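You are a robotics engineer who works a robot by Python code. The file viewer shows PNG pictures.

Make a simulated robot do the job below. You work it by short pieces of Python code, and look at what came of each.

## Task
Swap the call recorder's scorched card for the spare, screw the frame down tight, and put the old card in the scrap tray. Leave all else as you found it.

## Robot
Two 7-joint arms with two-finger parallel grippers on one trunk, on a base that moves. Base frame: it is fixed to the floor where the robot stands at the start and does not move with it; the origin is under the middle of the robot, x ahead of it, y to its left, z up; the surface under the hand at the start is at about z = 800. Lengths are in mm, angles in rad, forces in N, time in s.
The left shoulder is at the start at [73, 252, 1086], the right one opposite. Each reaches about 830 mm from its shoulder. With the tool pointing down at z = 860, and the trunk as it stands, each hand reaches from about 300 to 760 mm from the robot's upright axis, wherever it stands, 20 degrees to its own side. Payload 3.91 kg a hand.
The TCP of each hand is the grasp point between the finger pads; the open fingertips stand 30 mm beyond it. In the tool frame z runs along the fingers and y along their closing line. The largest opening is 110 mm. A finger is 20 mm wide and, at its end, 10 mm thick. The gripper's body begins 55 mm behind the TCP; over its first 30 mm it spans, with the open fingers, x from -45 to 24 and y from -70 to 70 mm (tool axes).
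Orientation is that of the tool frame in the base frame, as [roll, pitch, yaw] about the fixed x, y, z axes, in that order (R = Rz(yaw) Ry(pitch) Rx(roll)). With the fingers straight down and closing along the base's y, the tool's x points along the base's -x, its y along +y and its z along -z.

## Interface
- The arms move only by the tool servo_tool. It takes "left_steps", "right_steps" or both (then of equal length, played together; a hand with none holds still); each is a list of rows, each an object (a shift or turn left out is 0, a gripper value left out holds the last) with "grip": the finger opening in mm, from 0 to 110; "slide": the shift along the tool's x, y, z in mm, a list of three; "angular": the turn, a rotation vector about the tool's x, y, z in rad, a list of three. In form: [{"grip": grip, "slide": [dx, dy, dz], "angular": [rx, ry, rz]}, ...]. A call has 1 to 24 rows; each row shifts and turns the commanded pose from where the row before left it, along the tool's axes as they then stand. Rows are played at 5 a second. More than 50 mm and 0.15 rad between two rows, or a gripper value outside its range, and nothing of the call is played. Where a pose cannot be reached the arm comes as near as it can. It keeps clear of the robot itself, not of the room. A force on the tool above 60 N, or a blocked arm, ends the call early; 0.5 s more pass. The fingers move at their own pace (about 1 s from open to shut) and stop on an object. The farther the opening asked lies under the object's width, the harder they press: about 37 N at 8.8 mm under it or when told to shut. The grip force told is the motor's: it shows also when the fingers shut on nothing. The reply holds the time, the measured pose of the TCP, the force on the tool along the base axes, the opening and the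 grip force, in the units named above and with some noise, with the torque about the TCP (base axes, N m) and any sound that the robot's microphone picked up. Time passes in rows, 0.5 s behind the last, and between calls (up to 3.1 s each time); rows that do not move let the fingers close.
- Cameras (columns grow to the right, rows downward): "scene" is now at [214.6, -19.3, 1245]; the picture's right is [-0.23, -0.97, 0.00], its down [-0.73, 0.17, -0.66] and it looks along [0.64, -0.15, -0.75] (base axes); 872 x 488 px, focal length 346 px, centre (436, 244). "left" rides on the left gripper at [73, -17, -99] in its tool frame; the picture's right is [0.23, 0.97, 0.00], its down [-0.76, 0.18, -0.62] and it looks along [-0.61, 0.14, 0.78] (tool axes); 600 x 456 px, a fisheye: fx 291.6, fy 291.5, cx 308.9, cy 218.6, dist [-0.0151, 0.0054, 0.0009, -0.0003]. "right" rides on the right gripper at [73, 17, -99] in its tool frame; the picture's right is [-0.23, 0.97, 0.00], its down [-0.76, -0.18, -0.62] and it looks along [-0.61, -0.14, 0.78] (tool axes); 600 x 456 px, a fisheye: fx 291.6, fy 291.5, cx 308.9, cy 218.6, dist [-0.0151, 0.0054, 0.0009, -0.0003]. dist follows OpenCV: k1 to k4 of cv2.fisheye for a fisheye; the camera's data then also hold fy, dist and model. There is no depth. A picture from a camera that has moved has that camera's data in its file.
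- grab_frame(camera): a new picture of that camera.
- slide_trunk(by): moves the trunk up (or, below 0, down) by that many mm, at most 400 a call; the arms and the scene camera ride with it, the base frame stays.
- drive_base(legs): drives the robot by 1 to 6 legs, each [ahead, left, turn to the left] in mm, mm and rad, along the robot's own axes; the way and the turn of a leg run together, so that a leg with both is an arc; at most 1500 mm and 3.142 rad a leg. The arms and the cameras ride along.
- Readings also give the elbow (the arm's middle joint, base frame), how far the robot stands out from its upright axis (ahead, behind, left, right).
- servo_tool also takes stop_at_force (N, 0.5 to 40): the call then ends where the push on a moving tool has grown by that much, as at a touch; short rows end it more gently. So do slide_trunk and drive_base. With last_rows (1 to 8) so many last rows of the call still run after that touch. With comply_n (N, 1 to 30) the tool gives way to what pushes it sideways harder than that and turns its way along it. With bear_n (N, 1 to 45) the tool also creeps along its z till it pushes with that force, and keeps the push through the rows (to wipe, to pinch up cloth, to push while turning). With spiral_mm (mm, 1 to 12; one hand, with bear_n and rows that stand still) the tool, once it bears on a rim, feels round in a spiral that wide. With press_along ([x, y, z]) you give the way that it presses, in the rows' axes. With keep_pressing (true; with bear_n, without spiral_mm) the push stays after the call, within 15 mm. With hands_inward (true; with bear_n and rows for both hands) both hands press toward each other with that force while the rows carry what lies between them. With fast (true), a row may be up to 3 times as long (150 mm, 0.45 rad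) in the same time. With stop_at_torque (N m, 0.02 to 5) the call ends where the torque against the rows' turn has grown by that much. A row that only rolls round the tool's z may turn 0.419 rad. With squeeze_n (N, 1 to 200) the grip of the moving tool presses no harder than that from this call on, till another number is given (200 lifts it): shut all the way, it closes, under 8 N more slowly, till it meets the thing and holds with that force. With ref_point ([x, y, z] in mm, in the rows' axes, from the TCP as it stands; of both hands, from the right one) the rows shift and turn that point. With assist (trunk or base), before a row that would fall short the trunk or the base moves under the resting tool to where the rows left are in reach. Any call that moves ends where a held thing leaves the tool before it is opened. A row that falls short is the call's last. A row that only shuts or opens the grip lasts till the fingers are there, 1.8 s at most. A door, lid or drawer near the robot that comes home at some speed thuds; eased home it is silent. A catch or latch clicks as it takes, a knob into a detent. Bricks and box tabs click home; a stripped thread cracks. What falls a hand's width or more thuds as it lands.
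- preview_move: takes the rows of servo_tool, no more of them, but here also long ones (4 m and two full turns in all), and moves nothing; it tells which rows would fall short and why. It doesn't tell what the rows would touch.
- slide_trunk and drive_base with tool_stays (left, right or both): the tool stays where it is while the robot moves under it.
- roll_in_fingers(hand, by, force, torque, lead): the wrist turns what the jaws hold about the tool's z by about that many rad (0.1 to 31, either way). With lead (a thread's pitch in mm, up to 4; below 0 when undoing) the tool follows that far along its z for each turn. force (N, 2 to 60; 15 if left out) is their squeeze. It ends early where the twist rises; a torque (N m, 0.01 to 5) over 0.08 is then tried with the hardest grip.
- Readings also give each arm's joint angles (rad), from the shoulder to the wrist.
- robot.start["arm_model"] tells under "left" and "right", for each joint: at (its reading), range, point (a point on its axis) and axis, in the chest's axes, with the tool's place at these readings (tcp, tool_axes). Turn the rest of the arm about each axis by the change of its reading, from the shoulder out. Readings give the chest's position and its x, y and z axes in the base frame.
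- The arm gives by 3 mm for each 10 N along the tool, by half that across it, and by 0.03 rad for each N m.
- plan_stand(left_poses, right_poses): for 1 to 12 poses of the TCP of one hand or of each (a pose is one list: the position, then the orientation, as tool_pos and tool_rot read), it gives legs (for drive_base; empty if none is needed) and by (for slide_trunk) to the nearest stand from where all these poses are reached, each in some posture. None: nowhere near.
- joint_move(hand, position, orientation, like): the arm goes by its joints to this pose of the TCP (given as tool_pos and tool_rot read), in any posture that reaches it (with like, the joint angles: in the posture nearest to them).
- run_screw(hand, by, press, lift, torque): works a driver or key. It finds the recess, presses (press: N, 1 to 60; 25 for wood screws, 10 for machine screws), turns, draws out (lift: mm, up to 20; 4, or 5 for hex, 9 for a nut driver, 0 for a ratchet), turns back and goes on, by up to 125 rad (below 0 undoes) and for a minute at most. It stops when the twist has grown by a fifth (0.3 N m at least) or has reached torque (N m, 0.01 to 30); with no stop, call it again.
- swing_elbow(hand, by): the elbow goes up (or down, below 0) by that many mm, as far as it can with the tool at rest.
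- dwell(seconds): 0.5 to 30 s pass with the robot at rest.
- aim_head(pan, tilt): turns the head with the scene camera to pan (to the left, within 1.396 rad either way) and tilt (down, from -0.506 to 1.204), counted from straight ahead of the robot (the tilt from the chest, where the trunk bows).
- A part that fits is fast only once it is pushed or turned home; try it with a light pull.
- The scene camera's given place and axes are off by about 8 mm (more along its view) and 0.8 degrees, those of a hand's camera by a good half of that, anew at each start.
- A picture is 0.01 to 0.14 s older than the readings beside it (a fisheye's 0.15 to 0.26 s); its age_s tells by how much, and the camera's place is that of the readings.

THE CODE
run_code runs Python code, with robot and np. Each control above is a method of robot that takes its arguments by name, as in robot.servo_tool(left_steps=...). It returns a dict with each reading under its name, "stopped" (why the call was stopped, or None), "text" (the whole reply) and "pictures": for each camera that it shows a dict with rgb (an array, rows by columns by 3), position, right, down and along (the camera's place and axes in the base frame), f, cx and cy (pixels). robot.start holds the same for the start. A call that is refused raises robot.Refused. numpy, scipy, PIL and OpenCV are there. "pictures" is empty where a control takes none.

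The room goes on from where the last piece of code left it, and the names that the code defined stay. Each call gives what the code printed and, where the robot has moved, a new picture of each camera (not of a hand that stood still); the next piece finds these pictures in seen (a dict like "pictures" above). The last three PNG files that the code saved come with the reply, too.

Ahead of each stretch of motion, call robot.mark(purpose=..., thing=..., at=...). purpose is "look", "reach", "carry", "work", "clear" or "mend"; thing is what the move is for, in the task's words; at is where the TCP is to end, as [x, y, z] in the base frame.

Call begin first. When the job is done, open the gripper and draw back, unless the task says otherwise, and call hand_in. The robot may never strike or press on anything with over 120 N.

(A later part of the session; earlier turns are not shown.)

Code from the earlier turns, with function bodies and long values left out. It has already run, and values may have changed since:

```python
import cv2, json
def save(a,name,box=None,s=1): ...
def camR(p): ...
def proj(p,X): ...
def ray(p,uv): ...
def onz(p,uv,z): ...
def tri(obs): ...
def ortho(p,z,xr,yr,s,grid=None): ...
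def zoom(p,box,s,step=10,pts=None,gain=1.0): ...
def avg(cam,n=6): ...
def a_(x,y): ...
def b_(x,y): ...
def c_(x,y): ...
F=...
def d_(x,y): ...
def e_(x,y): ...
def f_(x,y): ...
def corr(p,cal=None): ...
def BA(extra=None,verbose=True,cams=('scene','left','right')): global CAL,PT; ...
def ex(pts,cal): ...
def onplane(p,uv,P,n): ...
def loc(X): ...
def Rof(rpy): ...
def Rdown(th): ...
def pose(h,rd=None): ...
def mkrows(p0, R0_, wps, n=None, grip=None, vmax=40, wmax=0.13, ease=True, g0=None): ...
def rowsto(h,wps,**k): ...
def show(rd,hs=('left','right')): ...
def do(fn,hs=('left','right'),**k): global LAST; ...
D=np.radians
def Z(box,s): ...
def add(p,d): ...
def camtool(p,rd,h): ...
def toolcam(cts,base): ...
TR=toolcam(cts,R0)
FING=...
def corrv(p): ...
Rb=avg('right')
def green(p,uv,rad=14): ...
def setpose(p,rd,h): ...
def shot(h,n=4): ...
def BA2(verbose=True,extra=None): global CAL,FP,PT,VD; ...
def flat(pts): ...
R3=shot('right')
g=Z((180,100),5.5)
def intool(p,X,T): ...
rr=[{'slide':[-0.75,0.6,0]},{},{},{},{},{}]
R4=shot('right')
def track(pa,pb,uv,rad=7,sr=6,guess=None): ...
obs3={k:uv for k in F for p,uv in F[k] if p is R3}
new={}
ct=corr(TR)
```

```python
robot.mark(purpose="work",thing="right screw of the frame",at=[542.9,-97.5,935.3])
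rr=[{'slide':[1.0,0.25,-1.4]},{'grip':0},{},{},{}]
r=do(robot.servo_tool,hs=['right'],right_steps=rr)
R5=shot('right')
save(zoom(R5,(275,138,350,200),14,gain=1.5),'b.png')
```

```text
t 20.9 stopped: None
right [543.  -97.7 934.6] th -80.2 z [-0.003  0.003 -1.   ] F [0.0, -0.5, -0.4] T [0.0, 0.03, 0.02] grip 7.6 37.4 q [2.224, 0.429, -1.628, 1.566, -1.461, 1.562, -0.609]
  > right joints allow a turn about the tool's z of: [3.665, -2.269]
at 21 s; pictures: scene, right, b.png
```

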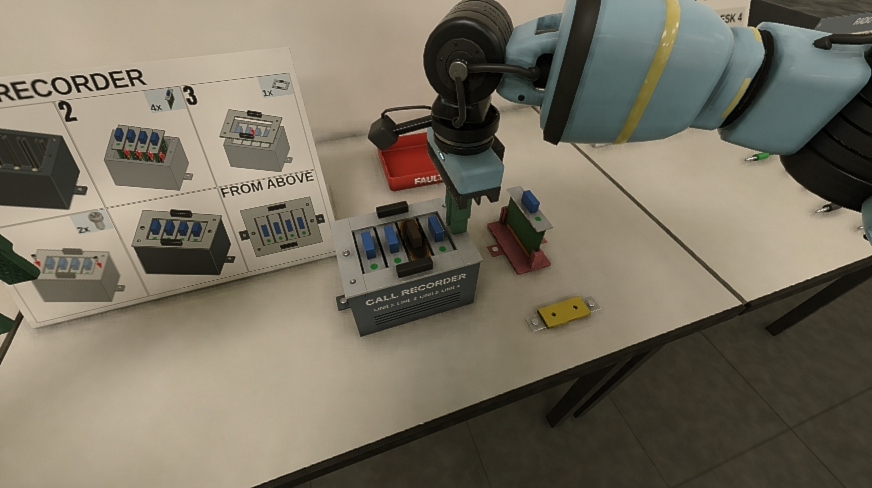

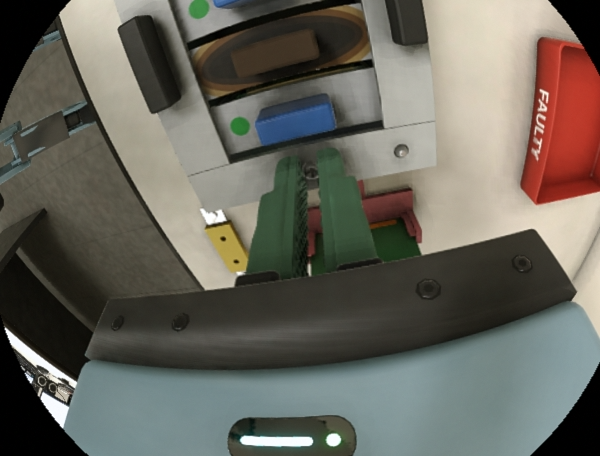

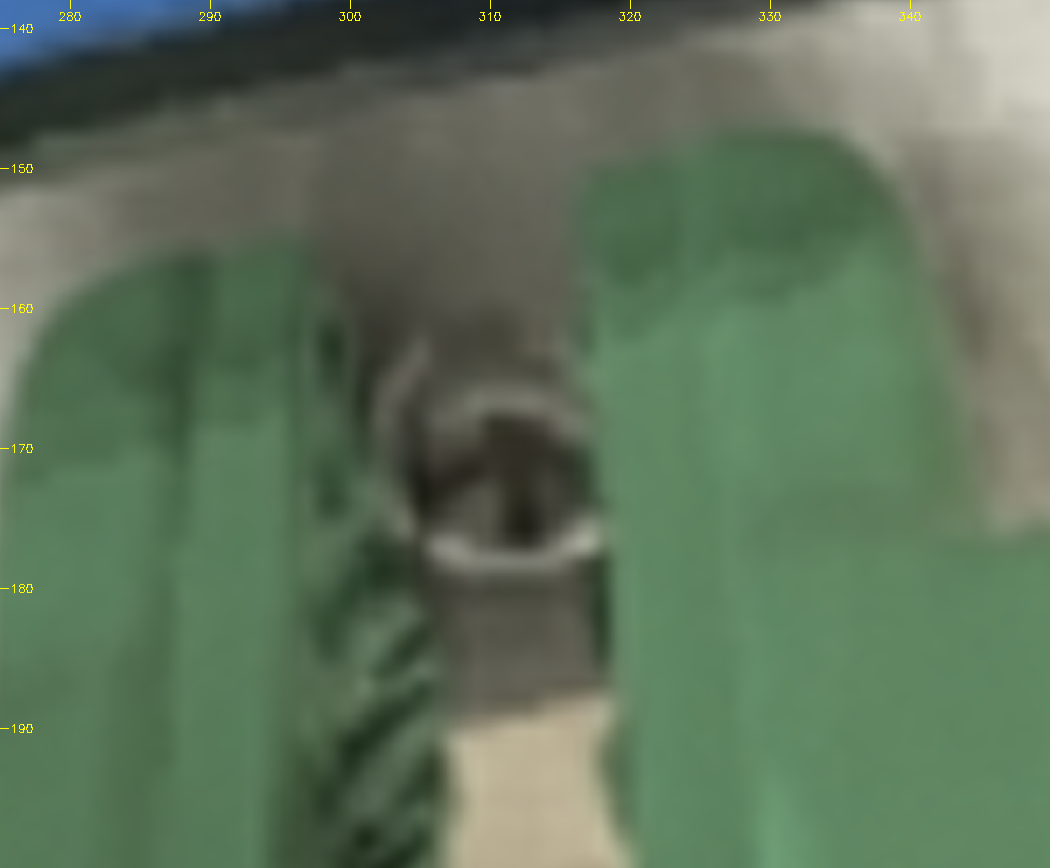

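```python
rr=[{'angular':[0,0,-0.04]}]*3+[{},{}]
r=do(robot.servo_tool,hs=['right'],right_steps=rr,stop_at_torque=0.6)
R6=shot('right')
save(zoom(R6,(275,138,350,200),14,gain=1.5),'b.png')
```

```text
t 22.0 stopped: None
right [543.  -97.7 934.7] th -73.1 z [-0.003  0.    -1.   ] F [0.7, -0.2, 0.2] T [-0.04, -0.05, 0.01] grip 7.6 37.1 q [2.218, 0.429, -1.621, 1.566, -1.464, 1.567, -0.735]
  > right joints allow a turn about the tool's z of: [3.665, -2.269]
at 22 s; pictures: scene, right, b.png
```

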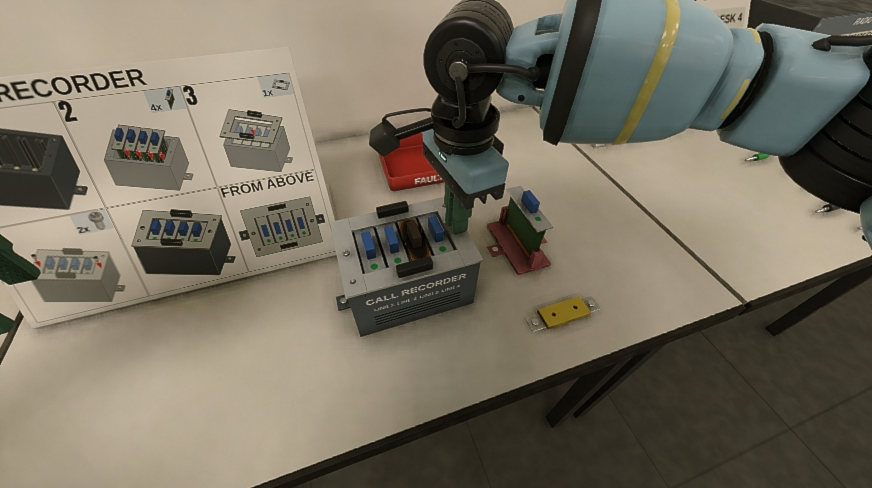

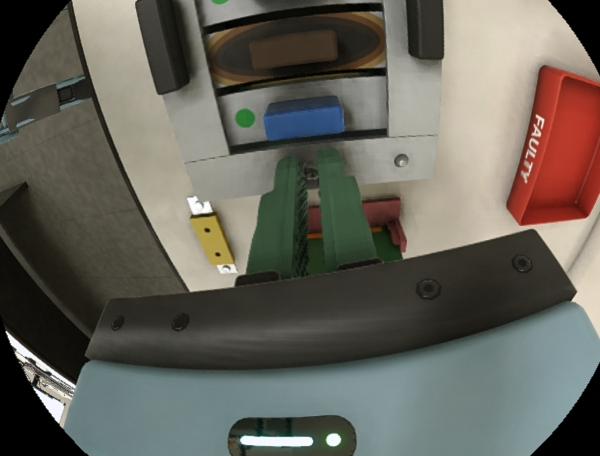

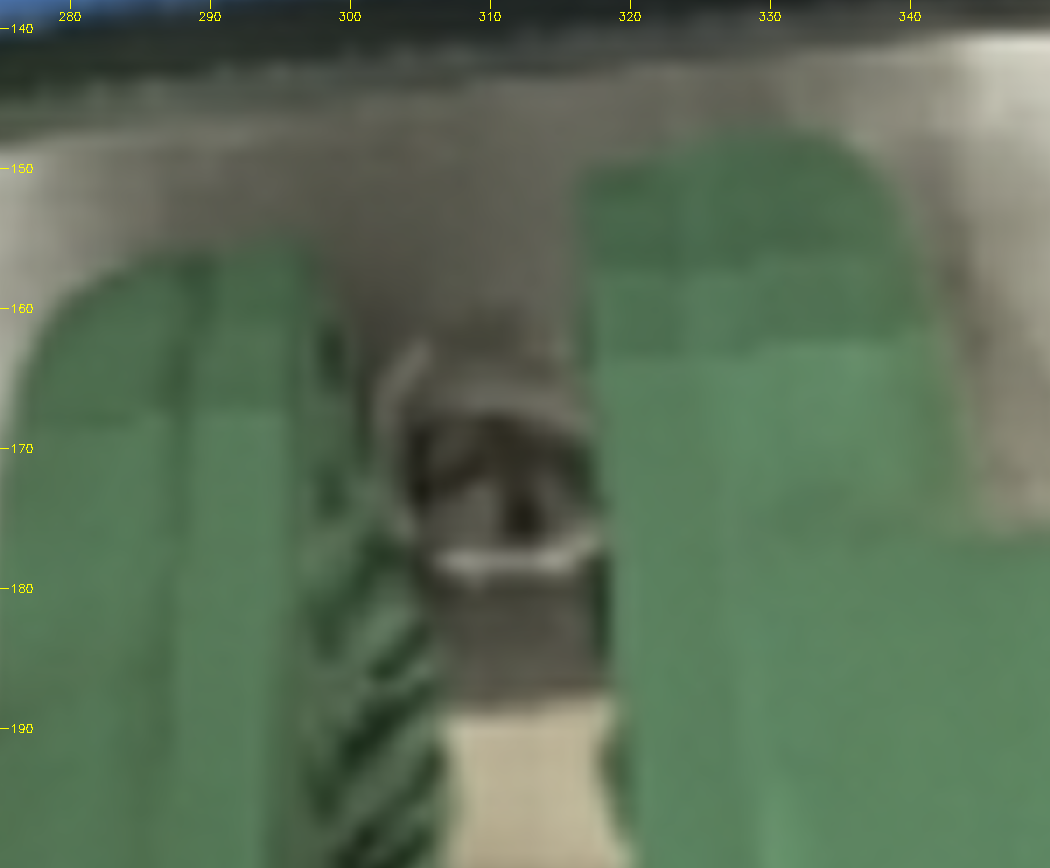

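```python
rr=[{'angular':[0,0,-0.2],'slide':[0,0,-0.025]}]*6+[{},{}]
r=do(robot.servo_tool,hs=['right'],right_steps=rr,stop_at_torque=0.6)
R7=shot('right')
save(np.hstack([zoom(R6,(290,148,335,195),14,gain=1.5),zoom(R7,(290,148,335,195),14,gain=1.5)]),'b.png')
```

```text
t 23.8 stopped: None
right [543.2 -97.4 934.8] th -4.2 z [-0.004  0.002 -1.   ] F [-0.1, 0.0, -0.1] T [-0.04, -0.02, -0.03] grip 7.6 37.2 q [2.204, 0.429, -1.59, 1.566, -1.48, 1.593, -1.932]
  > right joints allow a turn about the tool's z of: [4.887, -1.047]
at 24 s; pictures: scene, right, b.png
```

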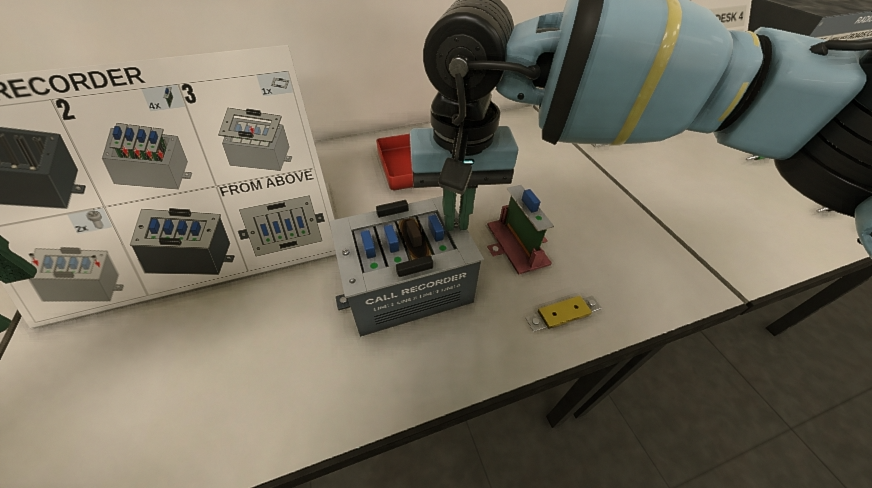

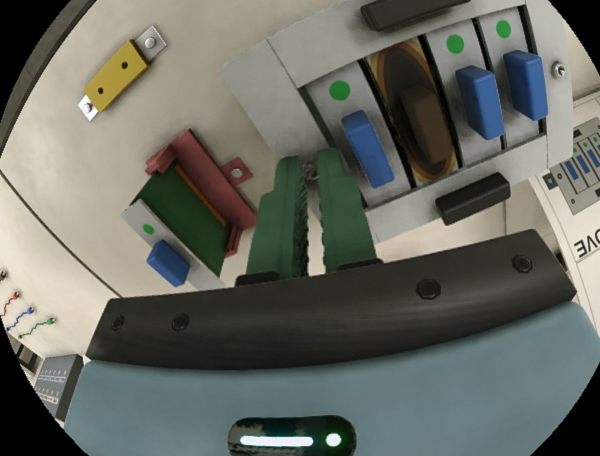

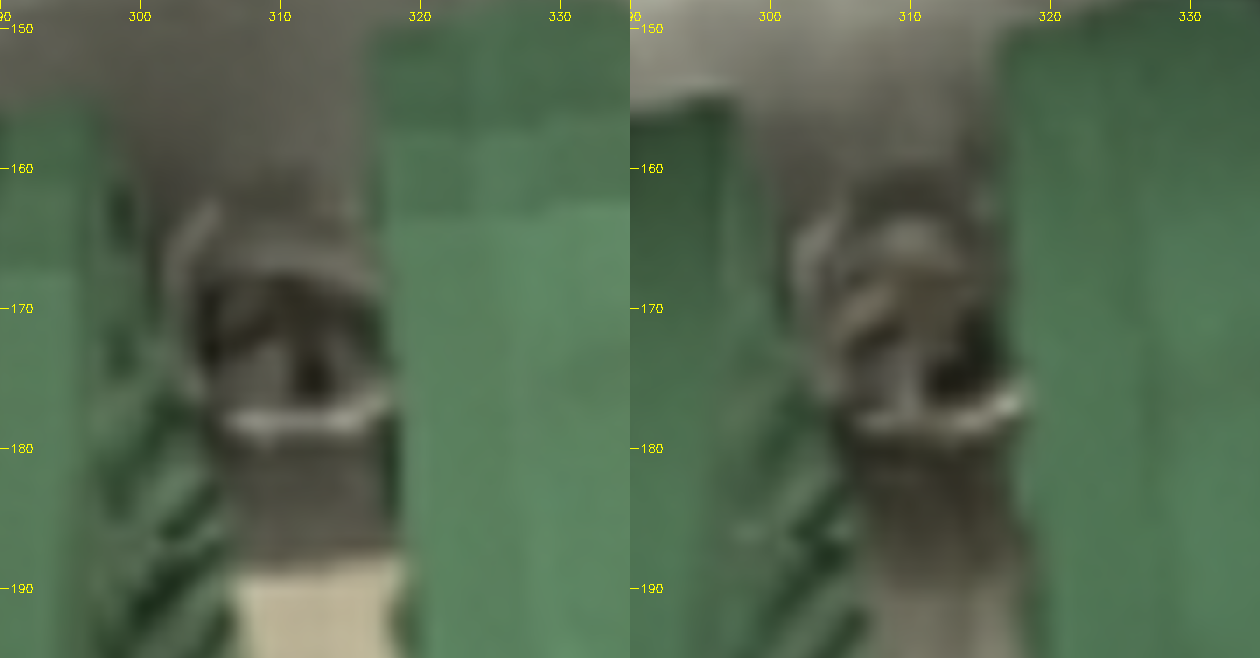

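```python
r=do(robot.roll_in_fingers,hs=['right'],hand='right',by=-25,force=15,lead=-0.7)
```

```text
t 86.1 stopped: None
right [542.7 -96.8 937.9] th 36.5 z [ 0.003 -0.004 -1.   ] F [0.3, 0.5, -0.2] T [-0.01, 0.01, 0.01] grip 14.9 0.1 q [2.053, 0.414, -1.367, 1.569, -1.627, 1.756, -2.632]
  > fingers rolled: -16.406
  > strokes: 6
at 86 s; pictures: scene, right
```

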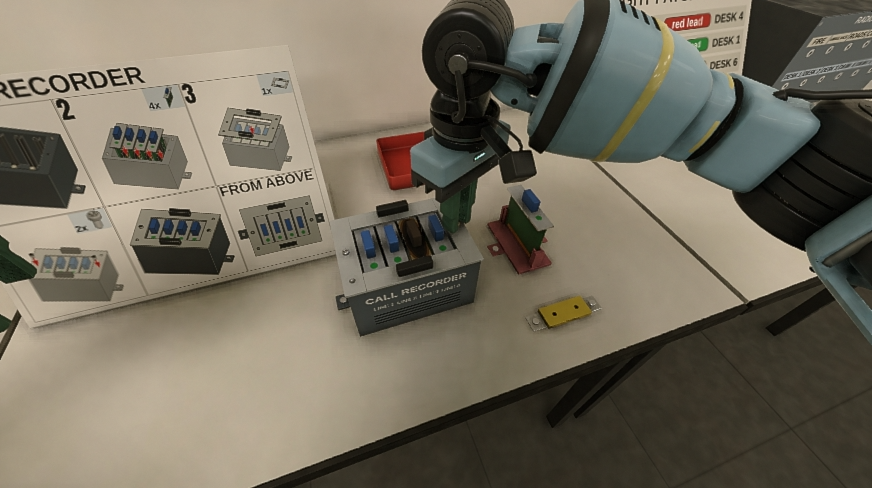

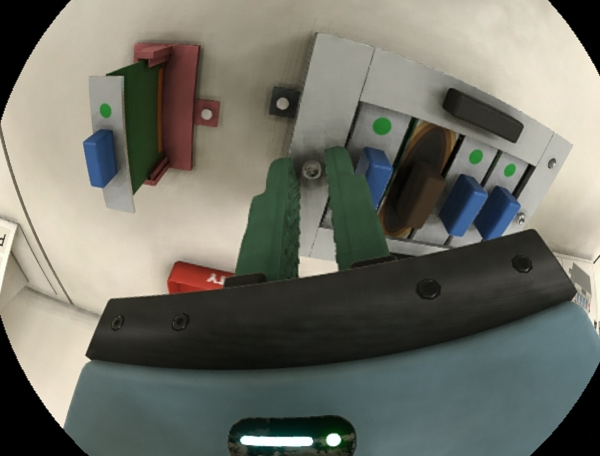

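```python
print(r['text'][-300:])
R8=shot('right'); cr=corr(R8)
save(np.hstack([zoom(R4,(285,145,340,195),13,gain=1.4),zoom(R8,(285,145,340,195),13,gain=1.2)]),'b.png')
save(zoom(R8,(260,20,590,270),4.5,pts=[proj(cr,PT[k]) for k in PT]),'a.png')
```

```text
ravel left (down, up): [-350.0, 165.0]
robot x, y, heading: [-2.4, -1.6, -0.001]
stands out: [595.0, 306.0, 602.0, 430.0]
chest position: [54.9, 0.1, 1096.1]
chest axes: [[0.8592, 0.0, -0.5116], [0.0, 1.0, 0.0], [0.5116, 0.0, 0.8592]]
head pan, tilt: [-0.15, 0.852]
fingers rolled: -16.406
strokes: 6
at 86 s; pictures: b.png, a.png
```

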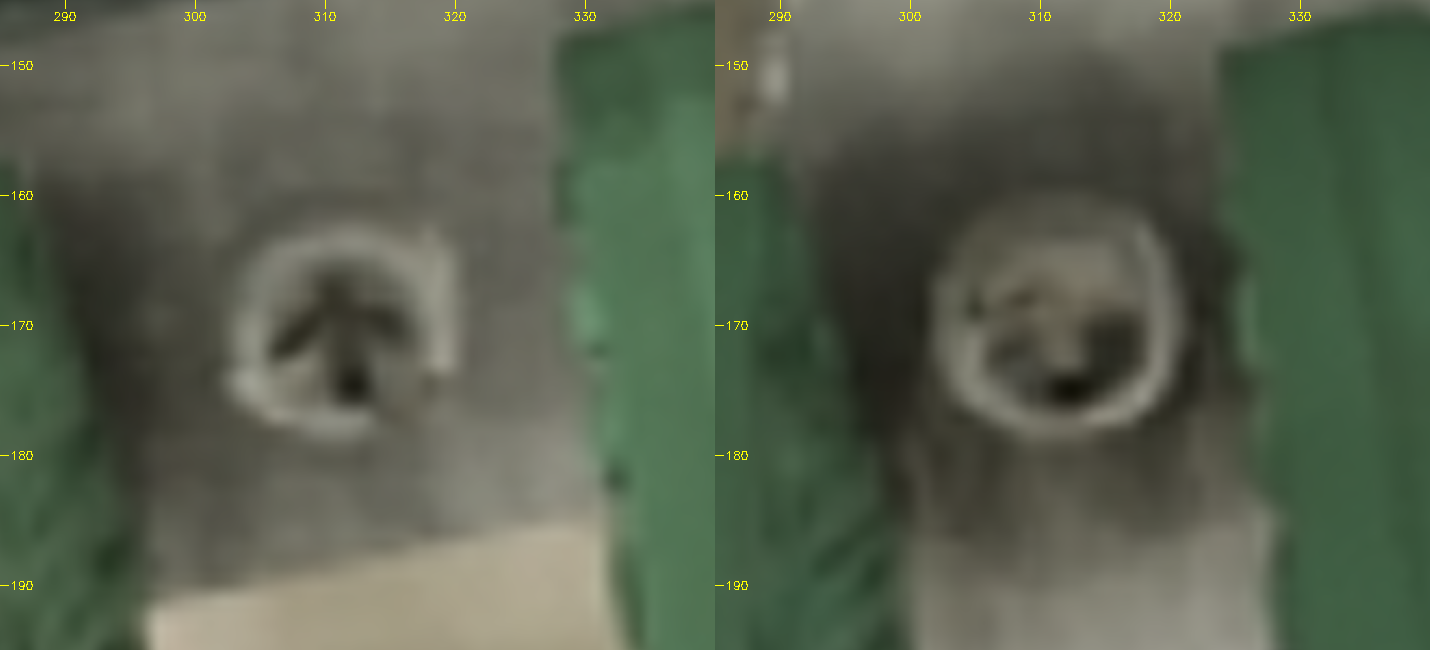

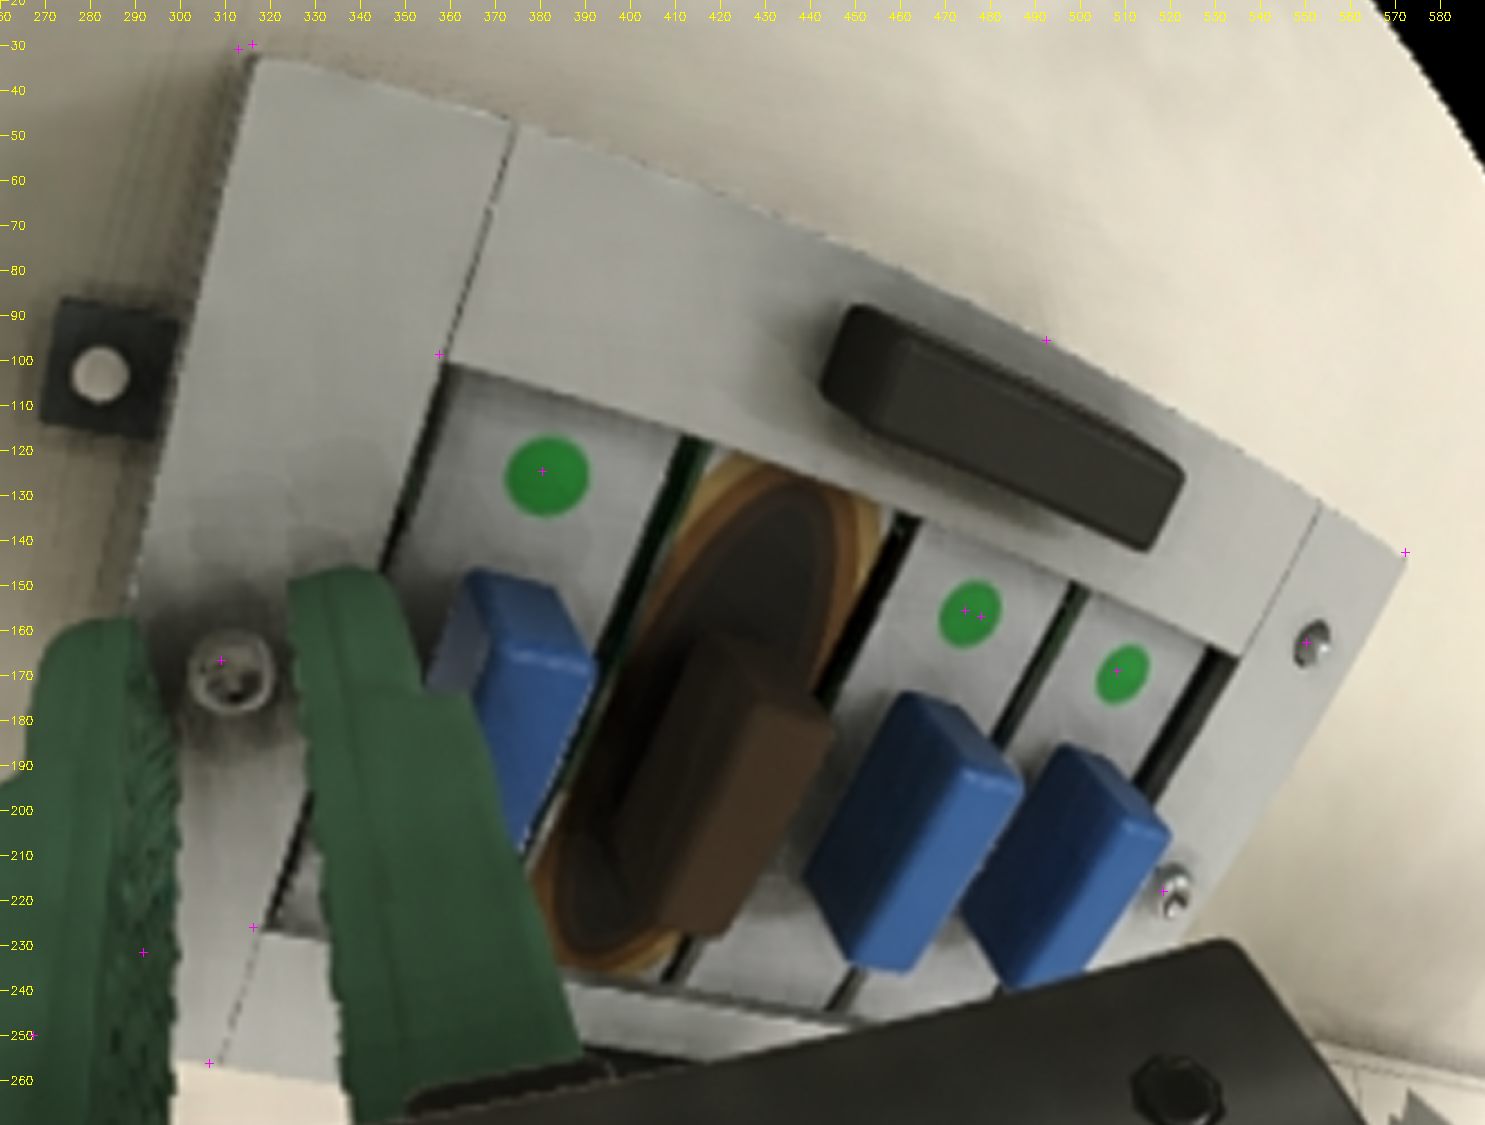

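```python
r=do(robot.roll_in_fingers,hs=['right'],hand='right',by=-25,force=15,lead=-0.7)
R9=shot('right'); rd9=r
save(np.hstack([zoom(R8,(285,145,340,195),13,gain=1.2),zoom(R9,(285,145,340,195),13,gain=1.2)]),'b.png')
```

```text
t 100.8 stopped: the grip shut on nothing
right [543.3 -96.8 942. ] th 36.3 z [ 0.003 -0.    -1.   ] F [-0.7, 0.2, -0.2] T [-0.02, -0.03, 0.0] grip 0.6 0.1 q [2.046, 0.412, -1.346, 1.567, -1.635, 1.772, -2.632]
  > fingers rolled: -3.142
  > strokes: 2
  > stopped: the grip shut on nothing
at 101 s; pictures: scene, right, b.png
```

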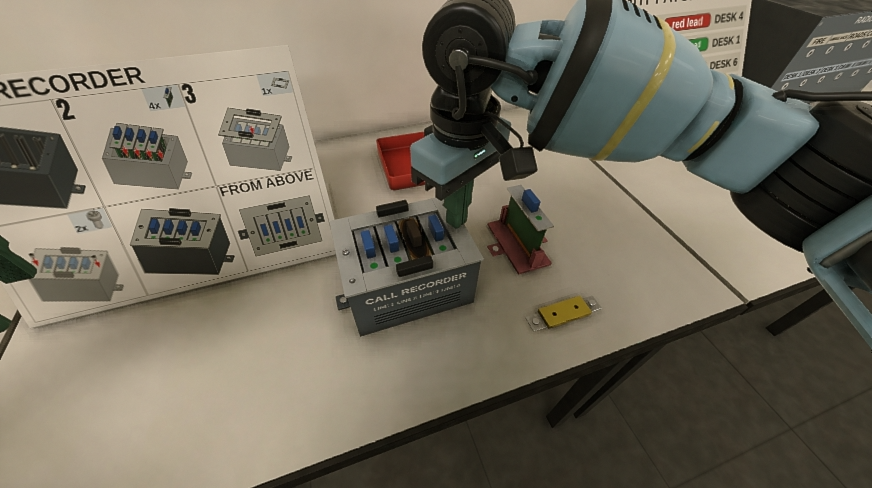

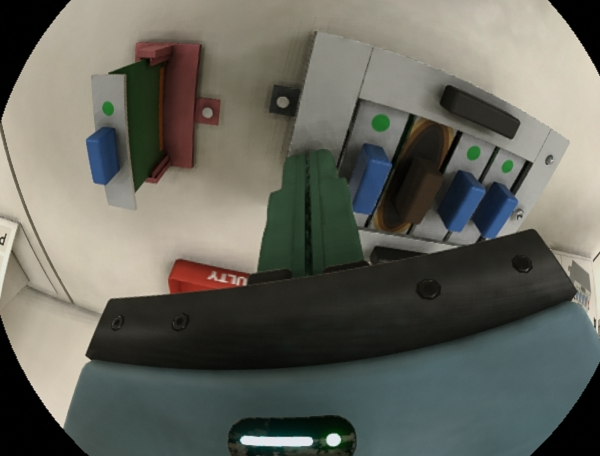

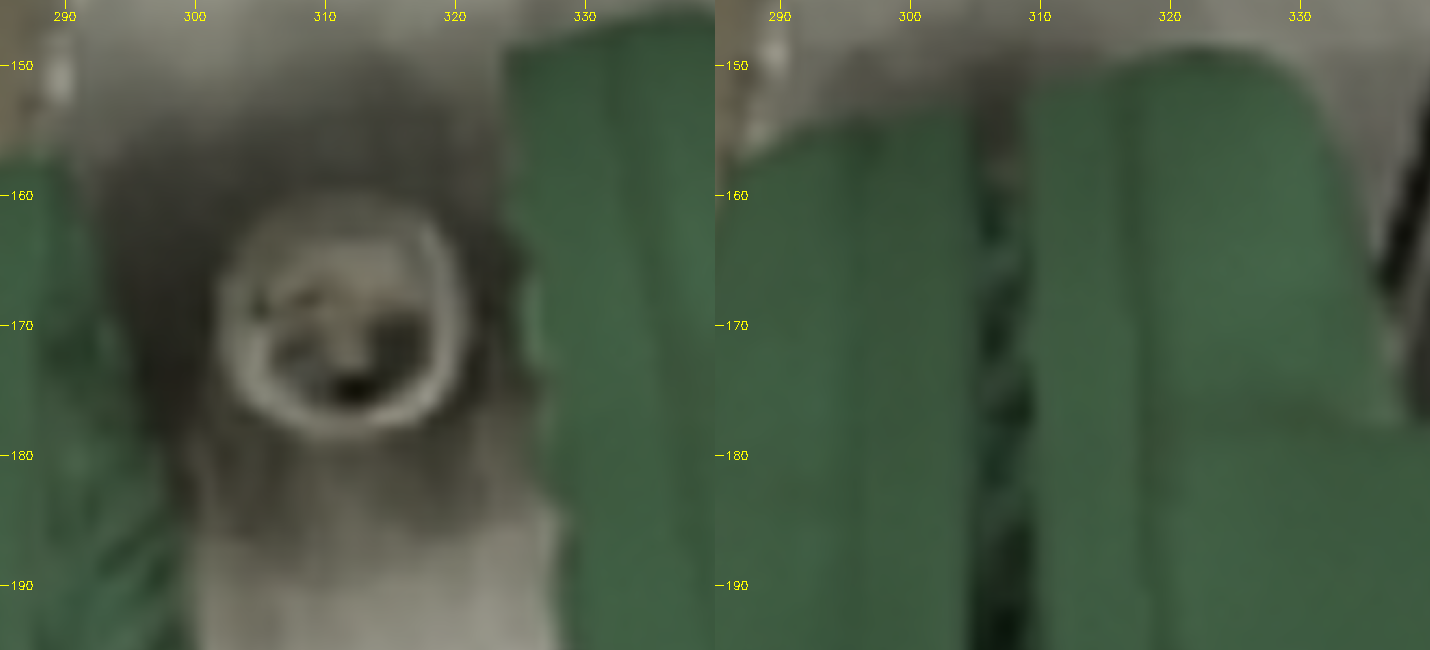

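```python
robot.mark(purpose="mend",thing="right screw of the frame",at=[543.1,-97.3,935.8])
p,R=pose('right')
d=R.T@(np.array([543.0,-97.1,935.8])-p)
rr=[{'grip':15}]+[{'slide':list(map(float,d/3))}]*3+[{},{}]
r=do(robot.servo_tool,hs=['right'],right_steps=rr,stop_at_force=5)
R10=shot('right'); rd10=r
save(np.hstack([zoom(R8,(285,145,340,195),13,gain=1.2),zoom(R10,(285,145,340,195),13,gain=1.2)]),'b.png')
```

```text
t 102.3 stopped: None
right [542.5 -96.8 935.4] th 36.3 z [ 0.003 -0.    -1.   ] F [-0.3, -0.2, -0.4] T [-0.02, -0.03, 0.0] grip 14.5 0.1 q [2.035, 0.414, -1.351, 1.569, -1.642, 1.761, -2.632]
  > right joints allow a turn about the tool's z of: [5.585, -0.349]
at 102 s; pictures: scene, right, b.png
```

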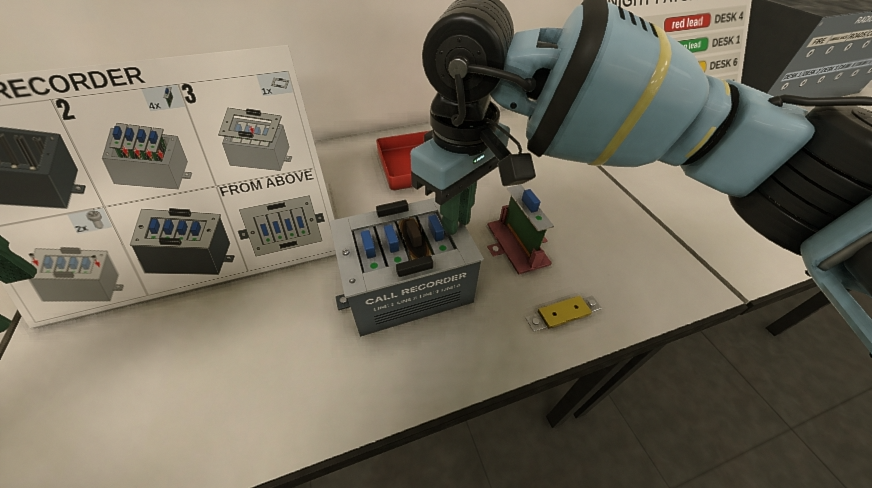

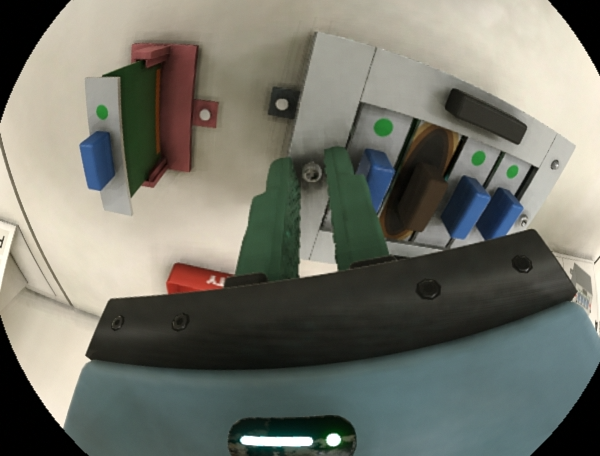

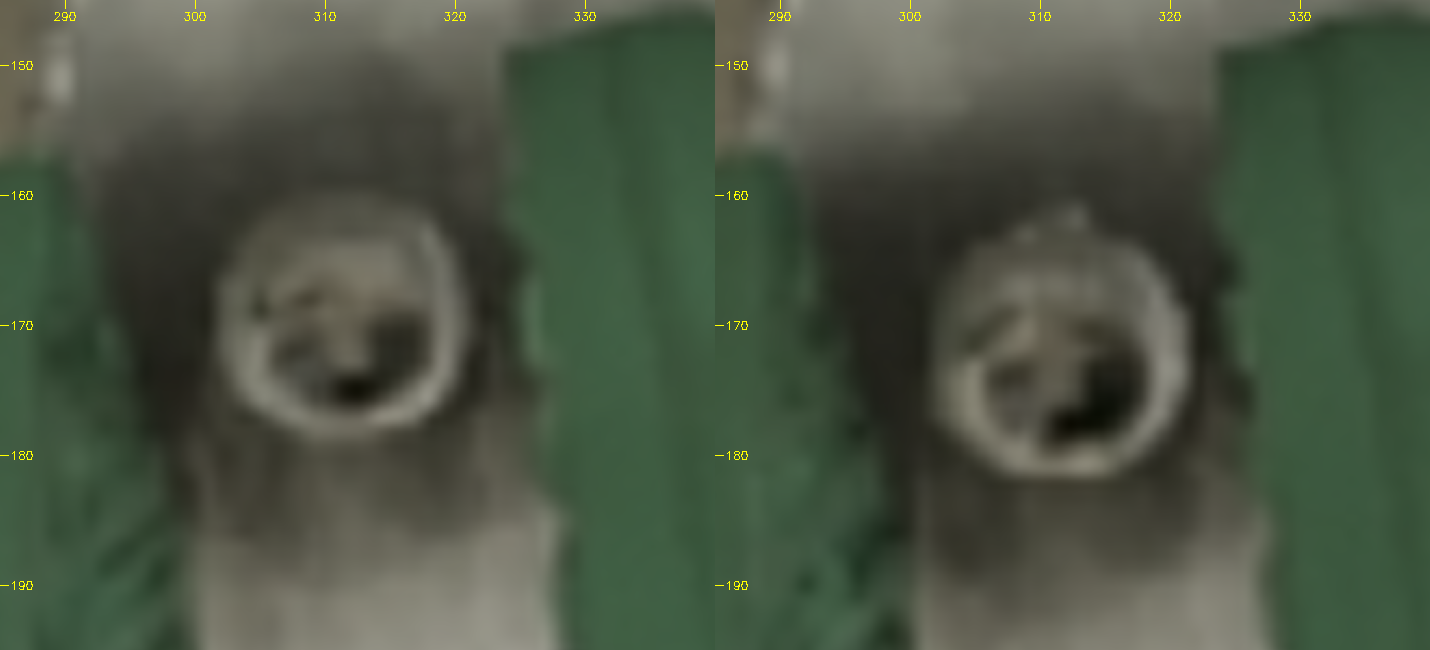

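```python
robot.mark(purpose="work",thing="right screw of the frame",at=[543,-97.3,940])
r=do(robot.roll_in_fingers,hs=['right'],hand='right',by=-25,force=25,lead=-0.5)
R11=shot('right'); rd11=r
save(np.hstack([zoom(R10,(285,145,340,195),13,gain=1.2),zoom(R11,(285,145,340,195),13,gain=1.2)]),'b.png')
```

```text
t 152.4 stopped: it has come off its thread and is still held
right [542.7 -97.4 941.8] th 36.9 z [ 0.008  0.009 -1.   ] F [-0.9, 0.0, -0.3] T [0.01, -0.02, 0.06] grip 8.2 24.3 q [2.054, 0.421, -1.37, 1.573, -1.621, 1.74, -2.642]
  > fingers rolled: -12.566
  > strokes: 5
  > stopped: it has come off its thread and is still held
at 152 s; pictures: scene, right, b.png
```

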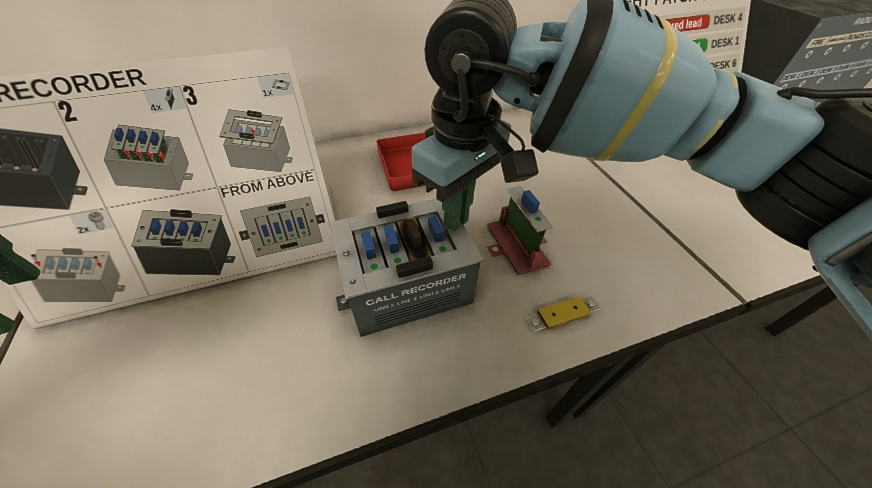

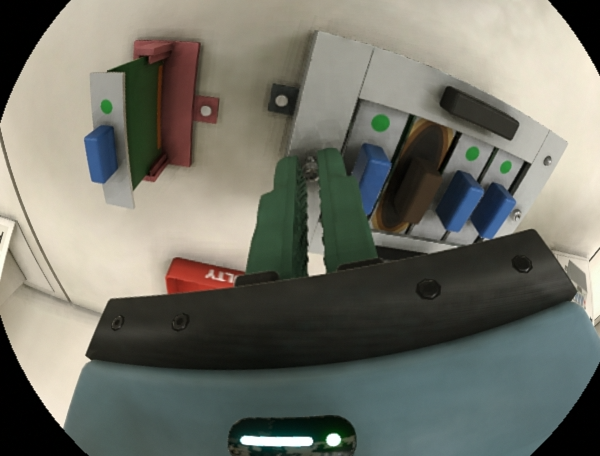

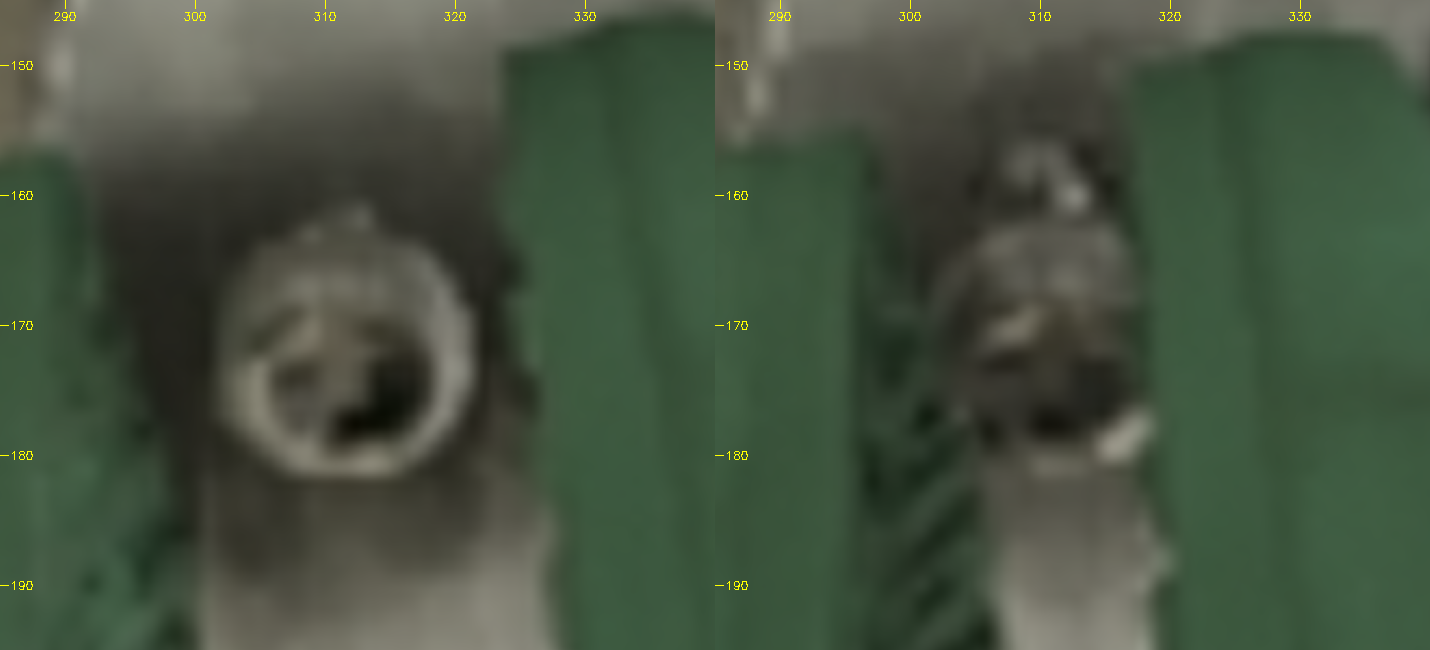

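```python
def go(h,wps,still=1,**k):
    mk={a:k.pop(a) for a in ('n','grip','vmax','wmax','ease') if a in k}
    rows=rowsto(h,wps,**mk)+[{}]*still
    return do(robot.servo_tool,hs=[h],**{h+'_steps':rows},**k)
def chain(h,segs,start=None):
    p,R=start or pose(h); rows=[]
    for wps,kw in segs:
        rows+=mkrows(p,R,wps,**kw); p,R=np.array(wps[-1][0],float),wps[-1][1]
    return rows
robot.mark(purpose="carry",thing="right screw, to the screw rest",at=[450,-261,843])
p,R=pose('right'); TH=D(10.2)
rr=chain('right',[([(p+[0,0,4],R)],dict(n=1)),([(p+[0,0,14],R)],dict(n=1)),
   ([(p+[-4,-8,30],R),((490,-190,965),Rdown(D(22))),((455,-252,915),Rdown(TH)),((450,-261,880),Rdown(TH))],dict(vmax=32,ease=False)),
   ([((450,-261,866),Rdown(TH))],dict(n=1)),([((450,-261,860),Rdown(TH))],dict(n=1))])+[{},{}]
print(len(rr),robot.preview_move(right_steps=rr)['text'])
r=do(robot.servo_tool,hs=['right'],right_steps=rr)
R12=shot('right'); rd12=r; cr=corr(R12)
save(zoom(R12,(250,110,400,210),9,gain=1.2,pts=[proj(cr,PT[k]) for k in PT]),'b.png')
```

```text
14 every row is in reach
t 155.3 stopped: None
right [ 451.  -260.7  860.6] th 10.3 z [-0.003 -0.002 -1.   ] F [0.3, 0.4, -0.9] T [0.03, 0.0, -0.02] grip 8.2 25.0 q [1.932, 0.997, -1.477, 2.07, -1.676, 1.573, -2.253]
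  > right joints allow a turn about the tool's z of: [5.236, -0.698]
at 155 s; pictures: scene, right, b.png
```

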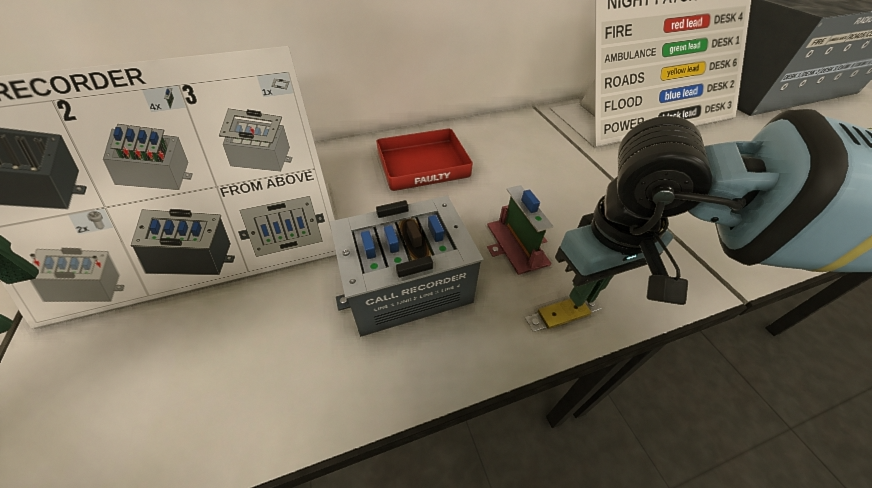

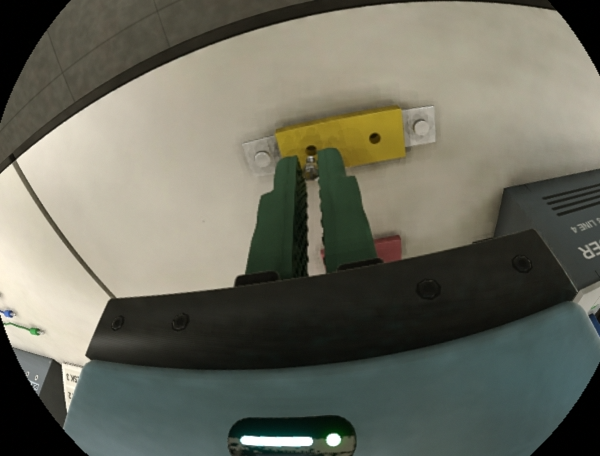

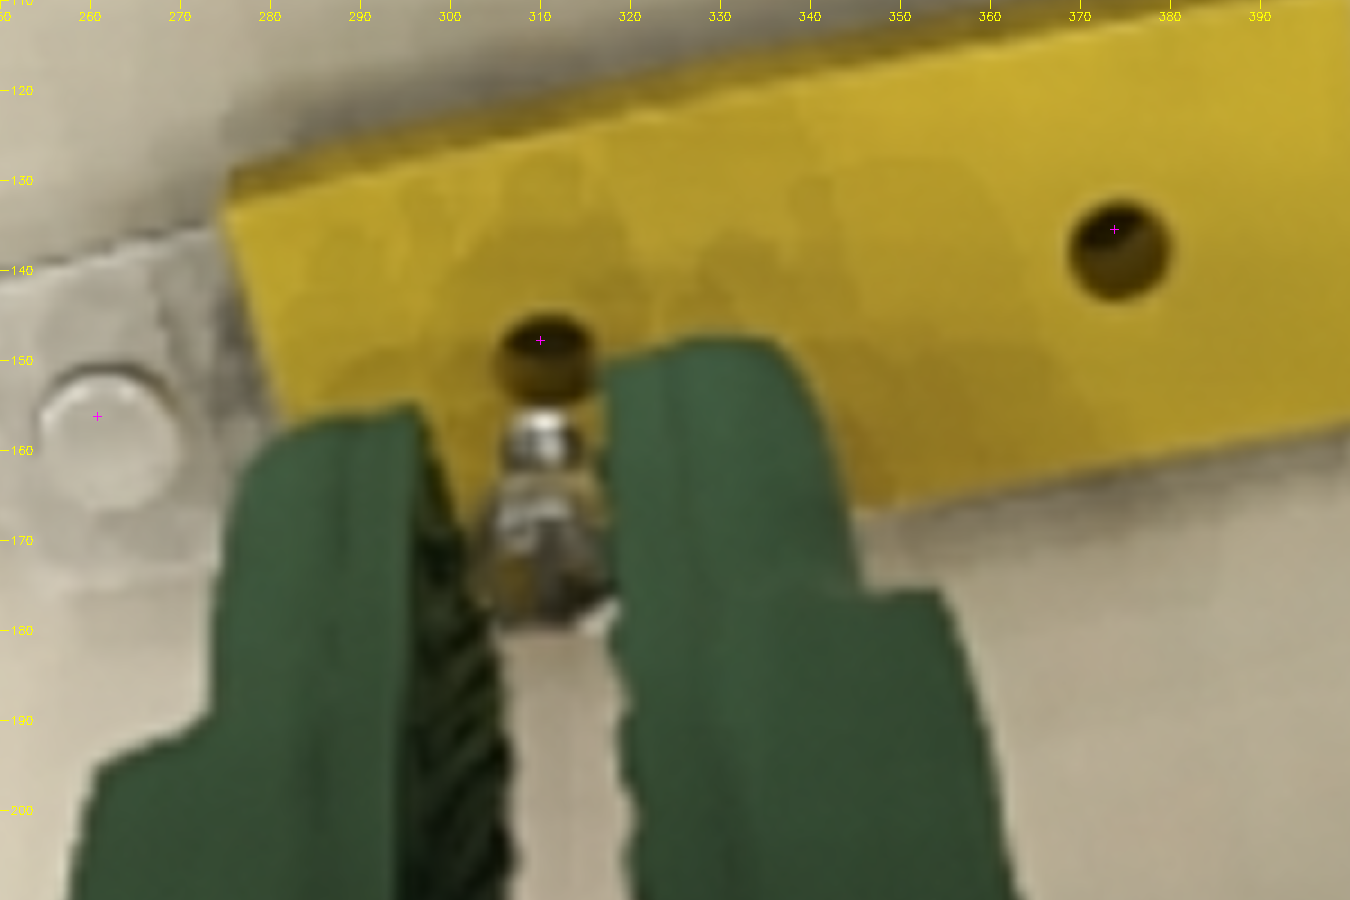

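```python
def dark(p,uv,rad=9):
    im=p['rgb'].astype(float); u,v=int(round(uv[0])),int(round(uv[1])); w=im[v-rad:v+rad+1,u-rad:u+rad+1,0]
    hi=np.percentile(w,80); m=np.clip((0.85*hi-w)/(0.25*hi),0,1); yy,xx=np.mgrid[:m.shape[0],:m.shape[1]]
    return np.array([(m*xx).sum()/m.sum()+u-rad,(m*yy).sum()/m.sum()+v-rad]),2*np.sqrt(m.sum()/np.pi)
print(dark(R12,(374,138)),dark(R7,(124,66),6),dark(R7,(100,93),6))
cr=corr(R7)
save(zoom(R7,(70,10,330,250),5.5,pts=[proj(cr,PT[k]) for k in PT]),'a.png')
save(zoom(R7,(320,10,590,250),5.5,pts=[proj(cr,PT[k]) for k in PT]),'b.png')
save(zoom(R8,(70,30,310,230),6,pts=[proj(corr(R8),PT[k]) for k in PT]),'c.png')
```

```text
(array([374.32932854, 137.92302417]), np.float64(11.447727662917051)) (array([124.20047124,  64.93612731]), np.float64(6.906748998437836)) (array([100.16289497,  90.3253841 ]), np.float64(6.109657995107339))
at 155 s; pictures: a.png, b.png, c.png
```

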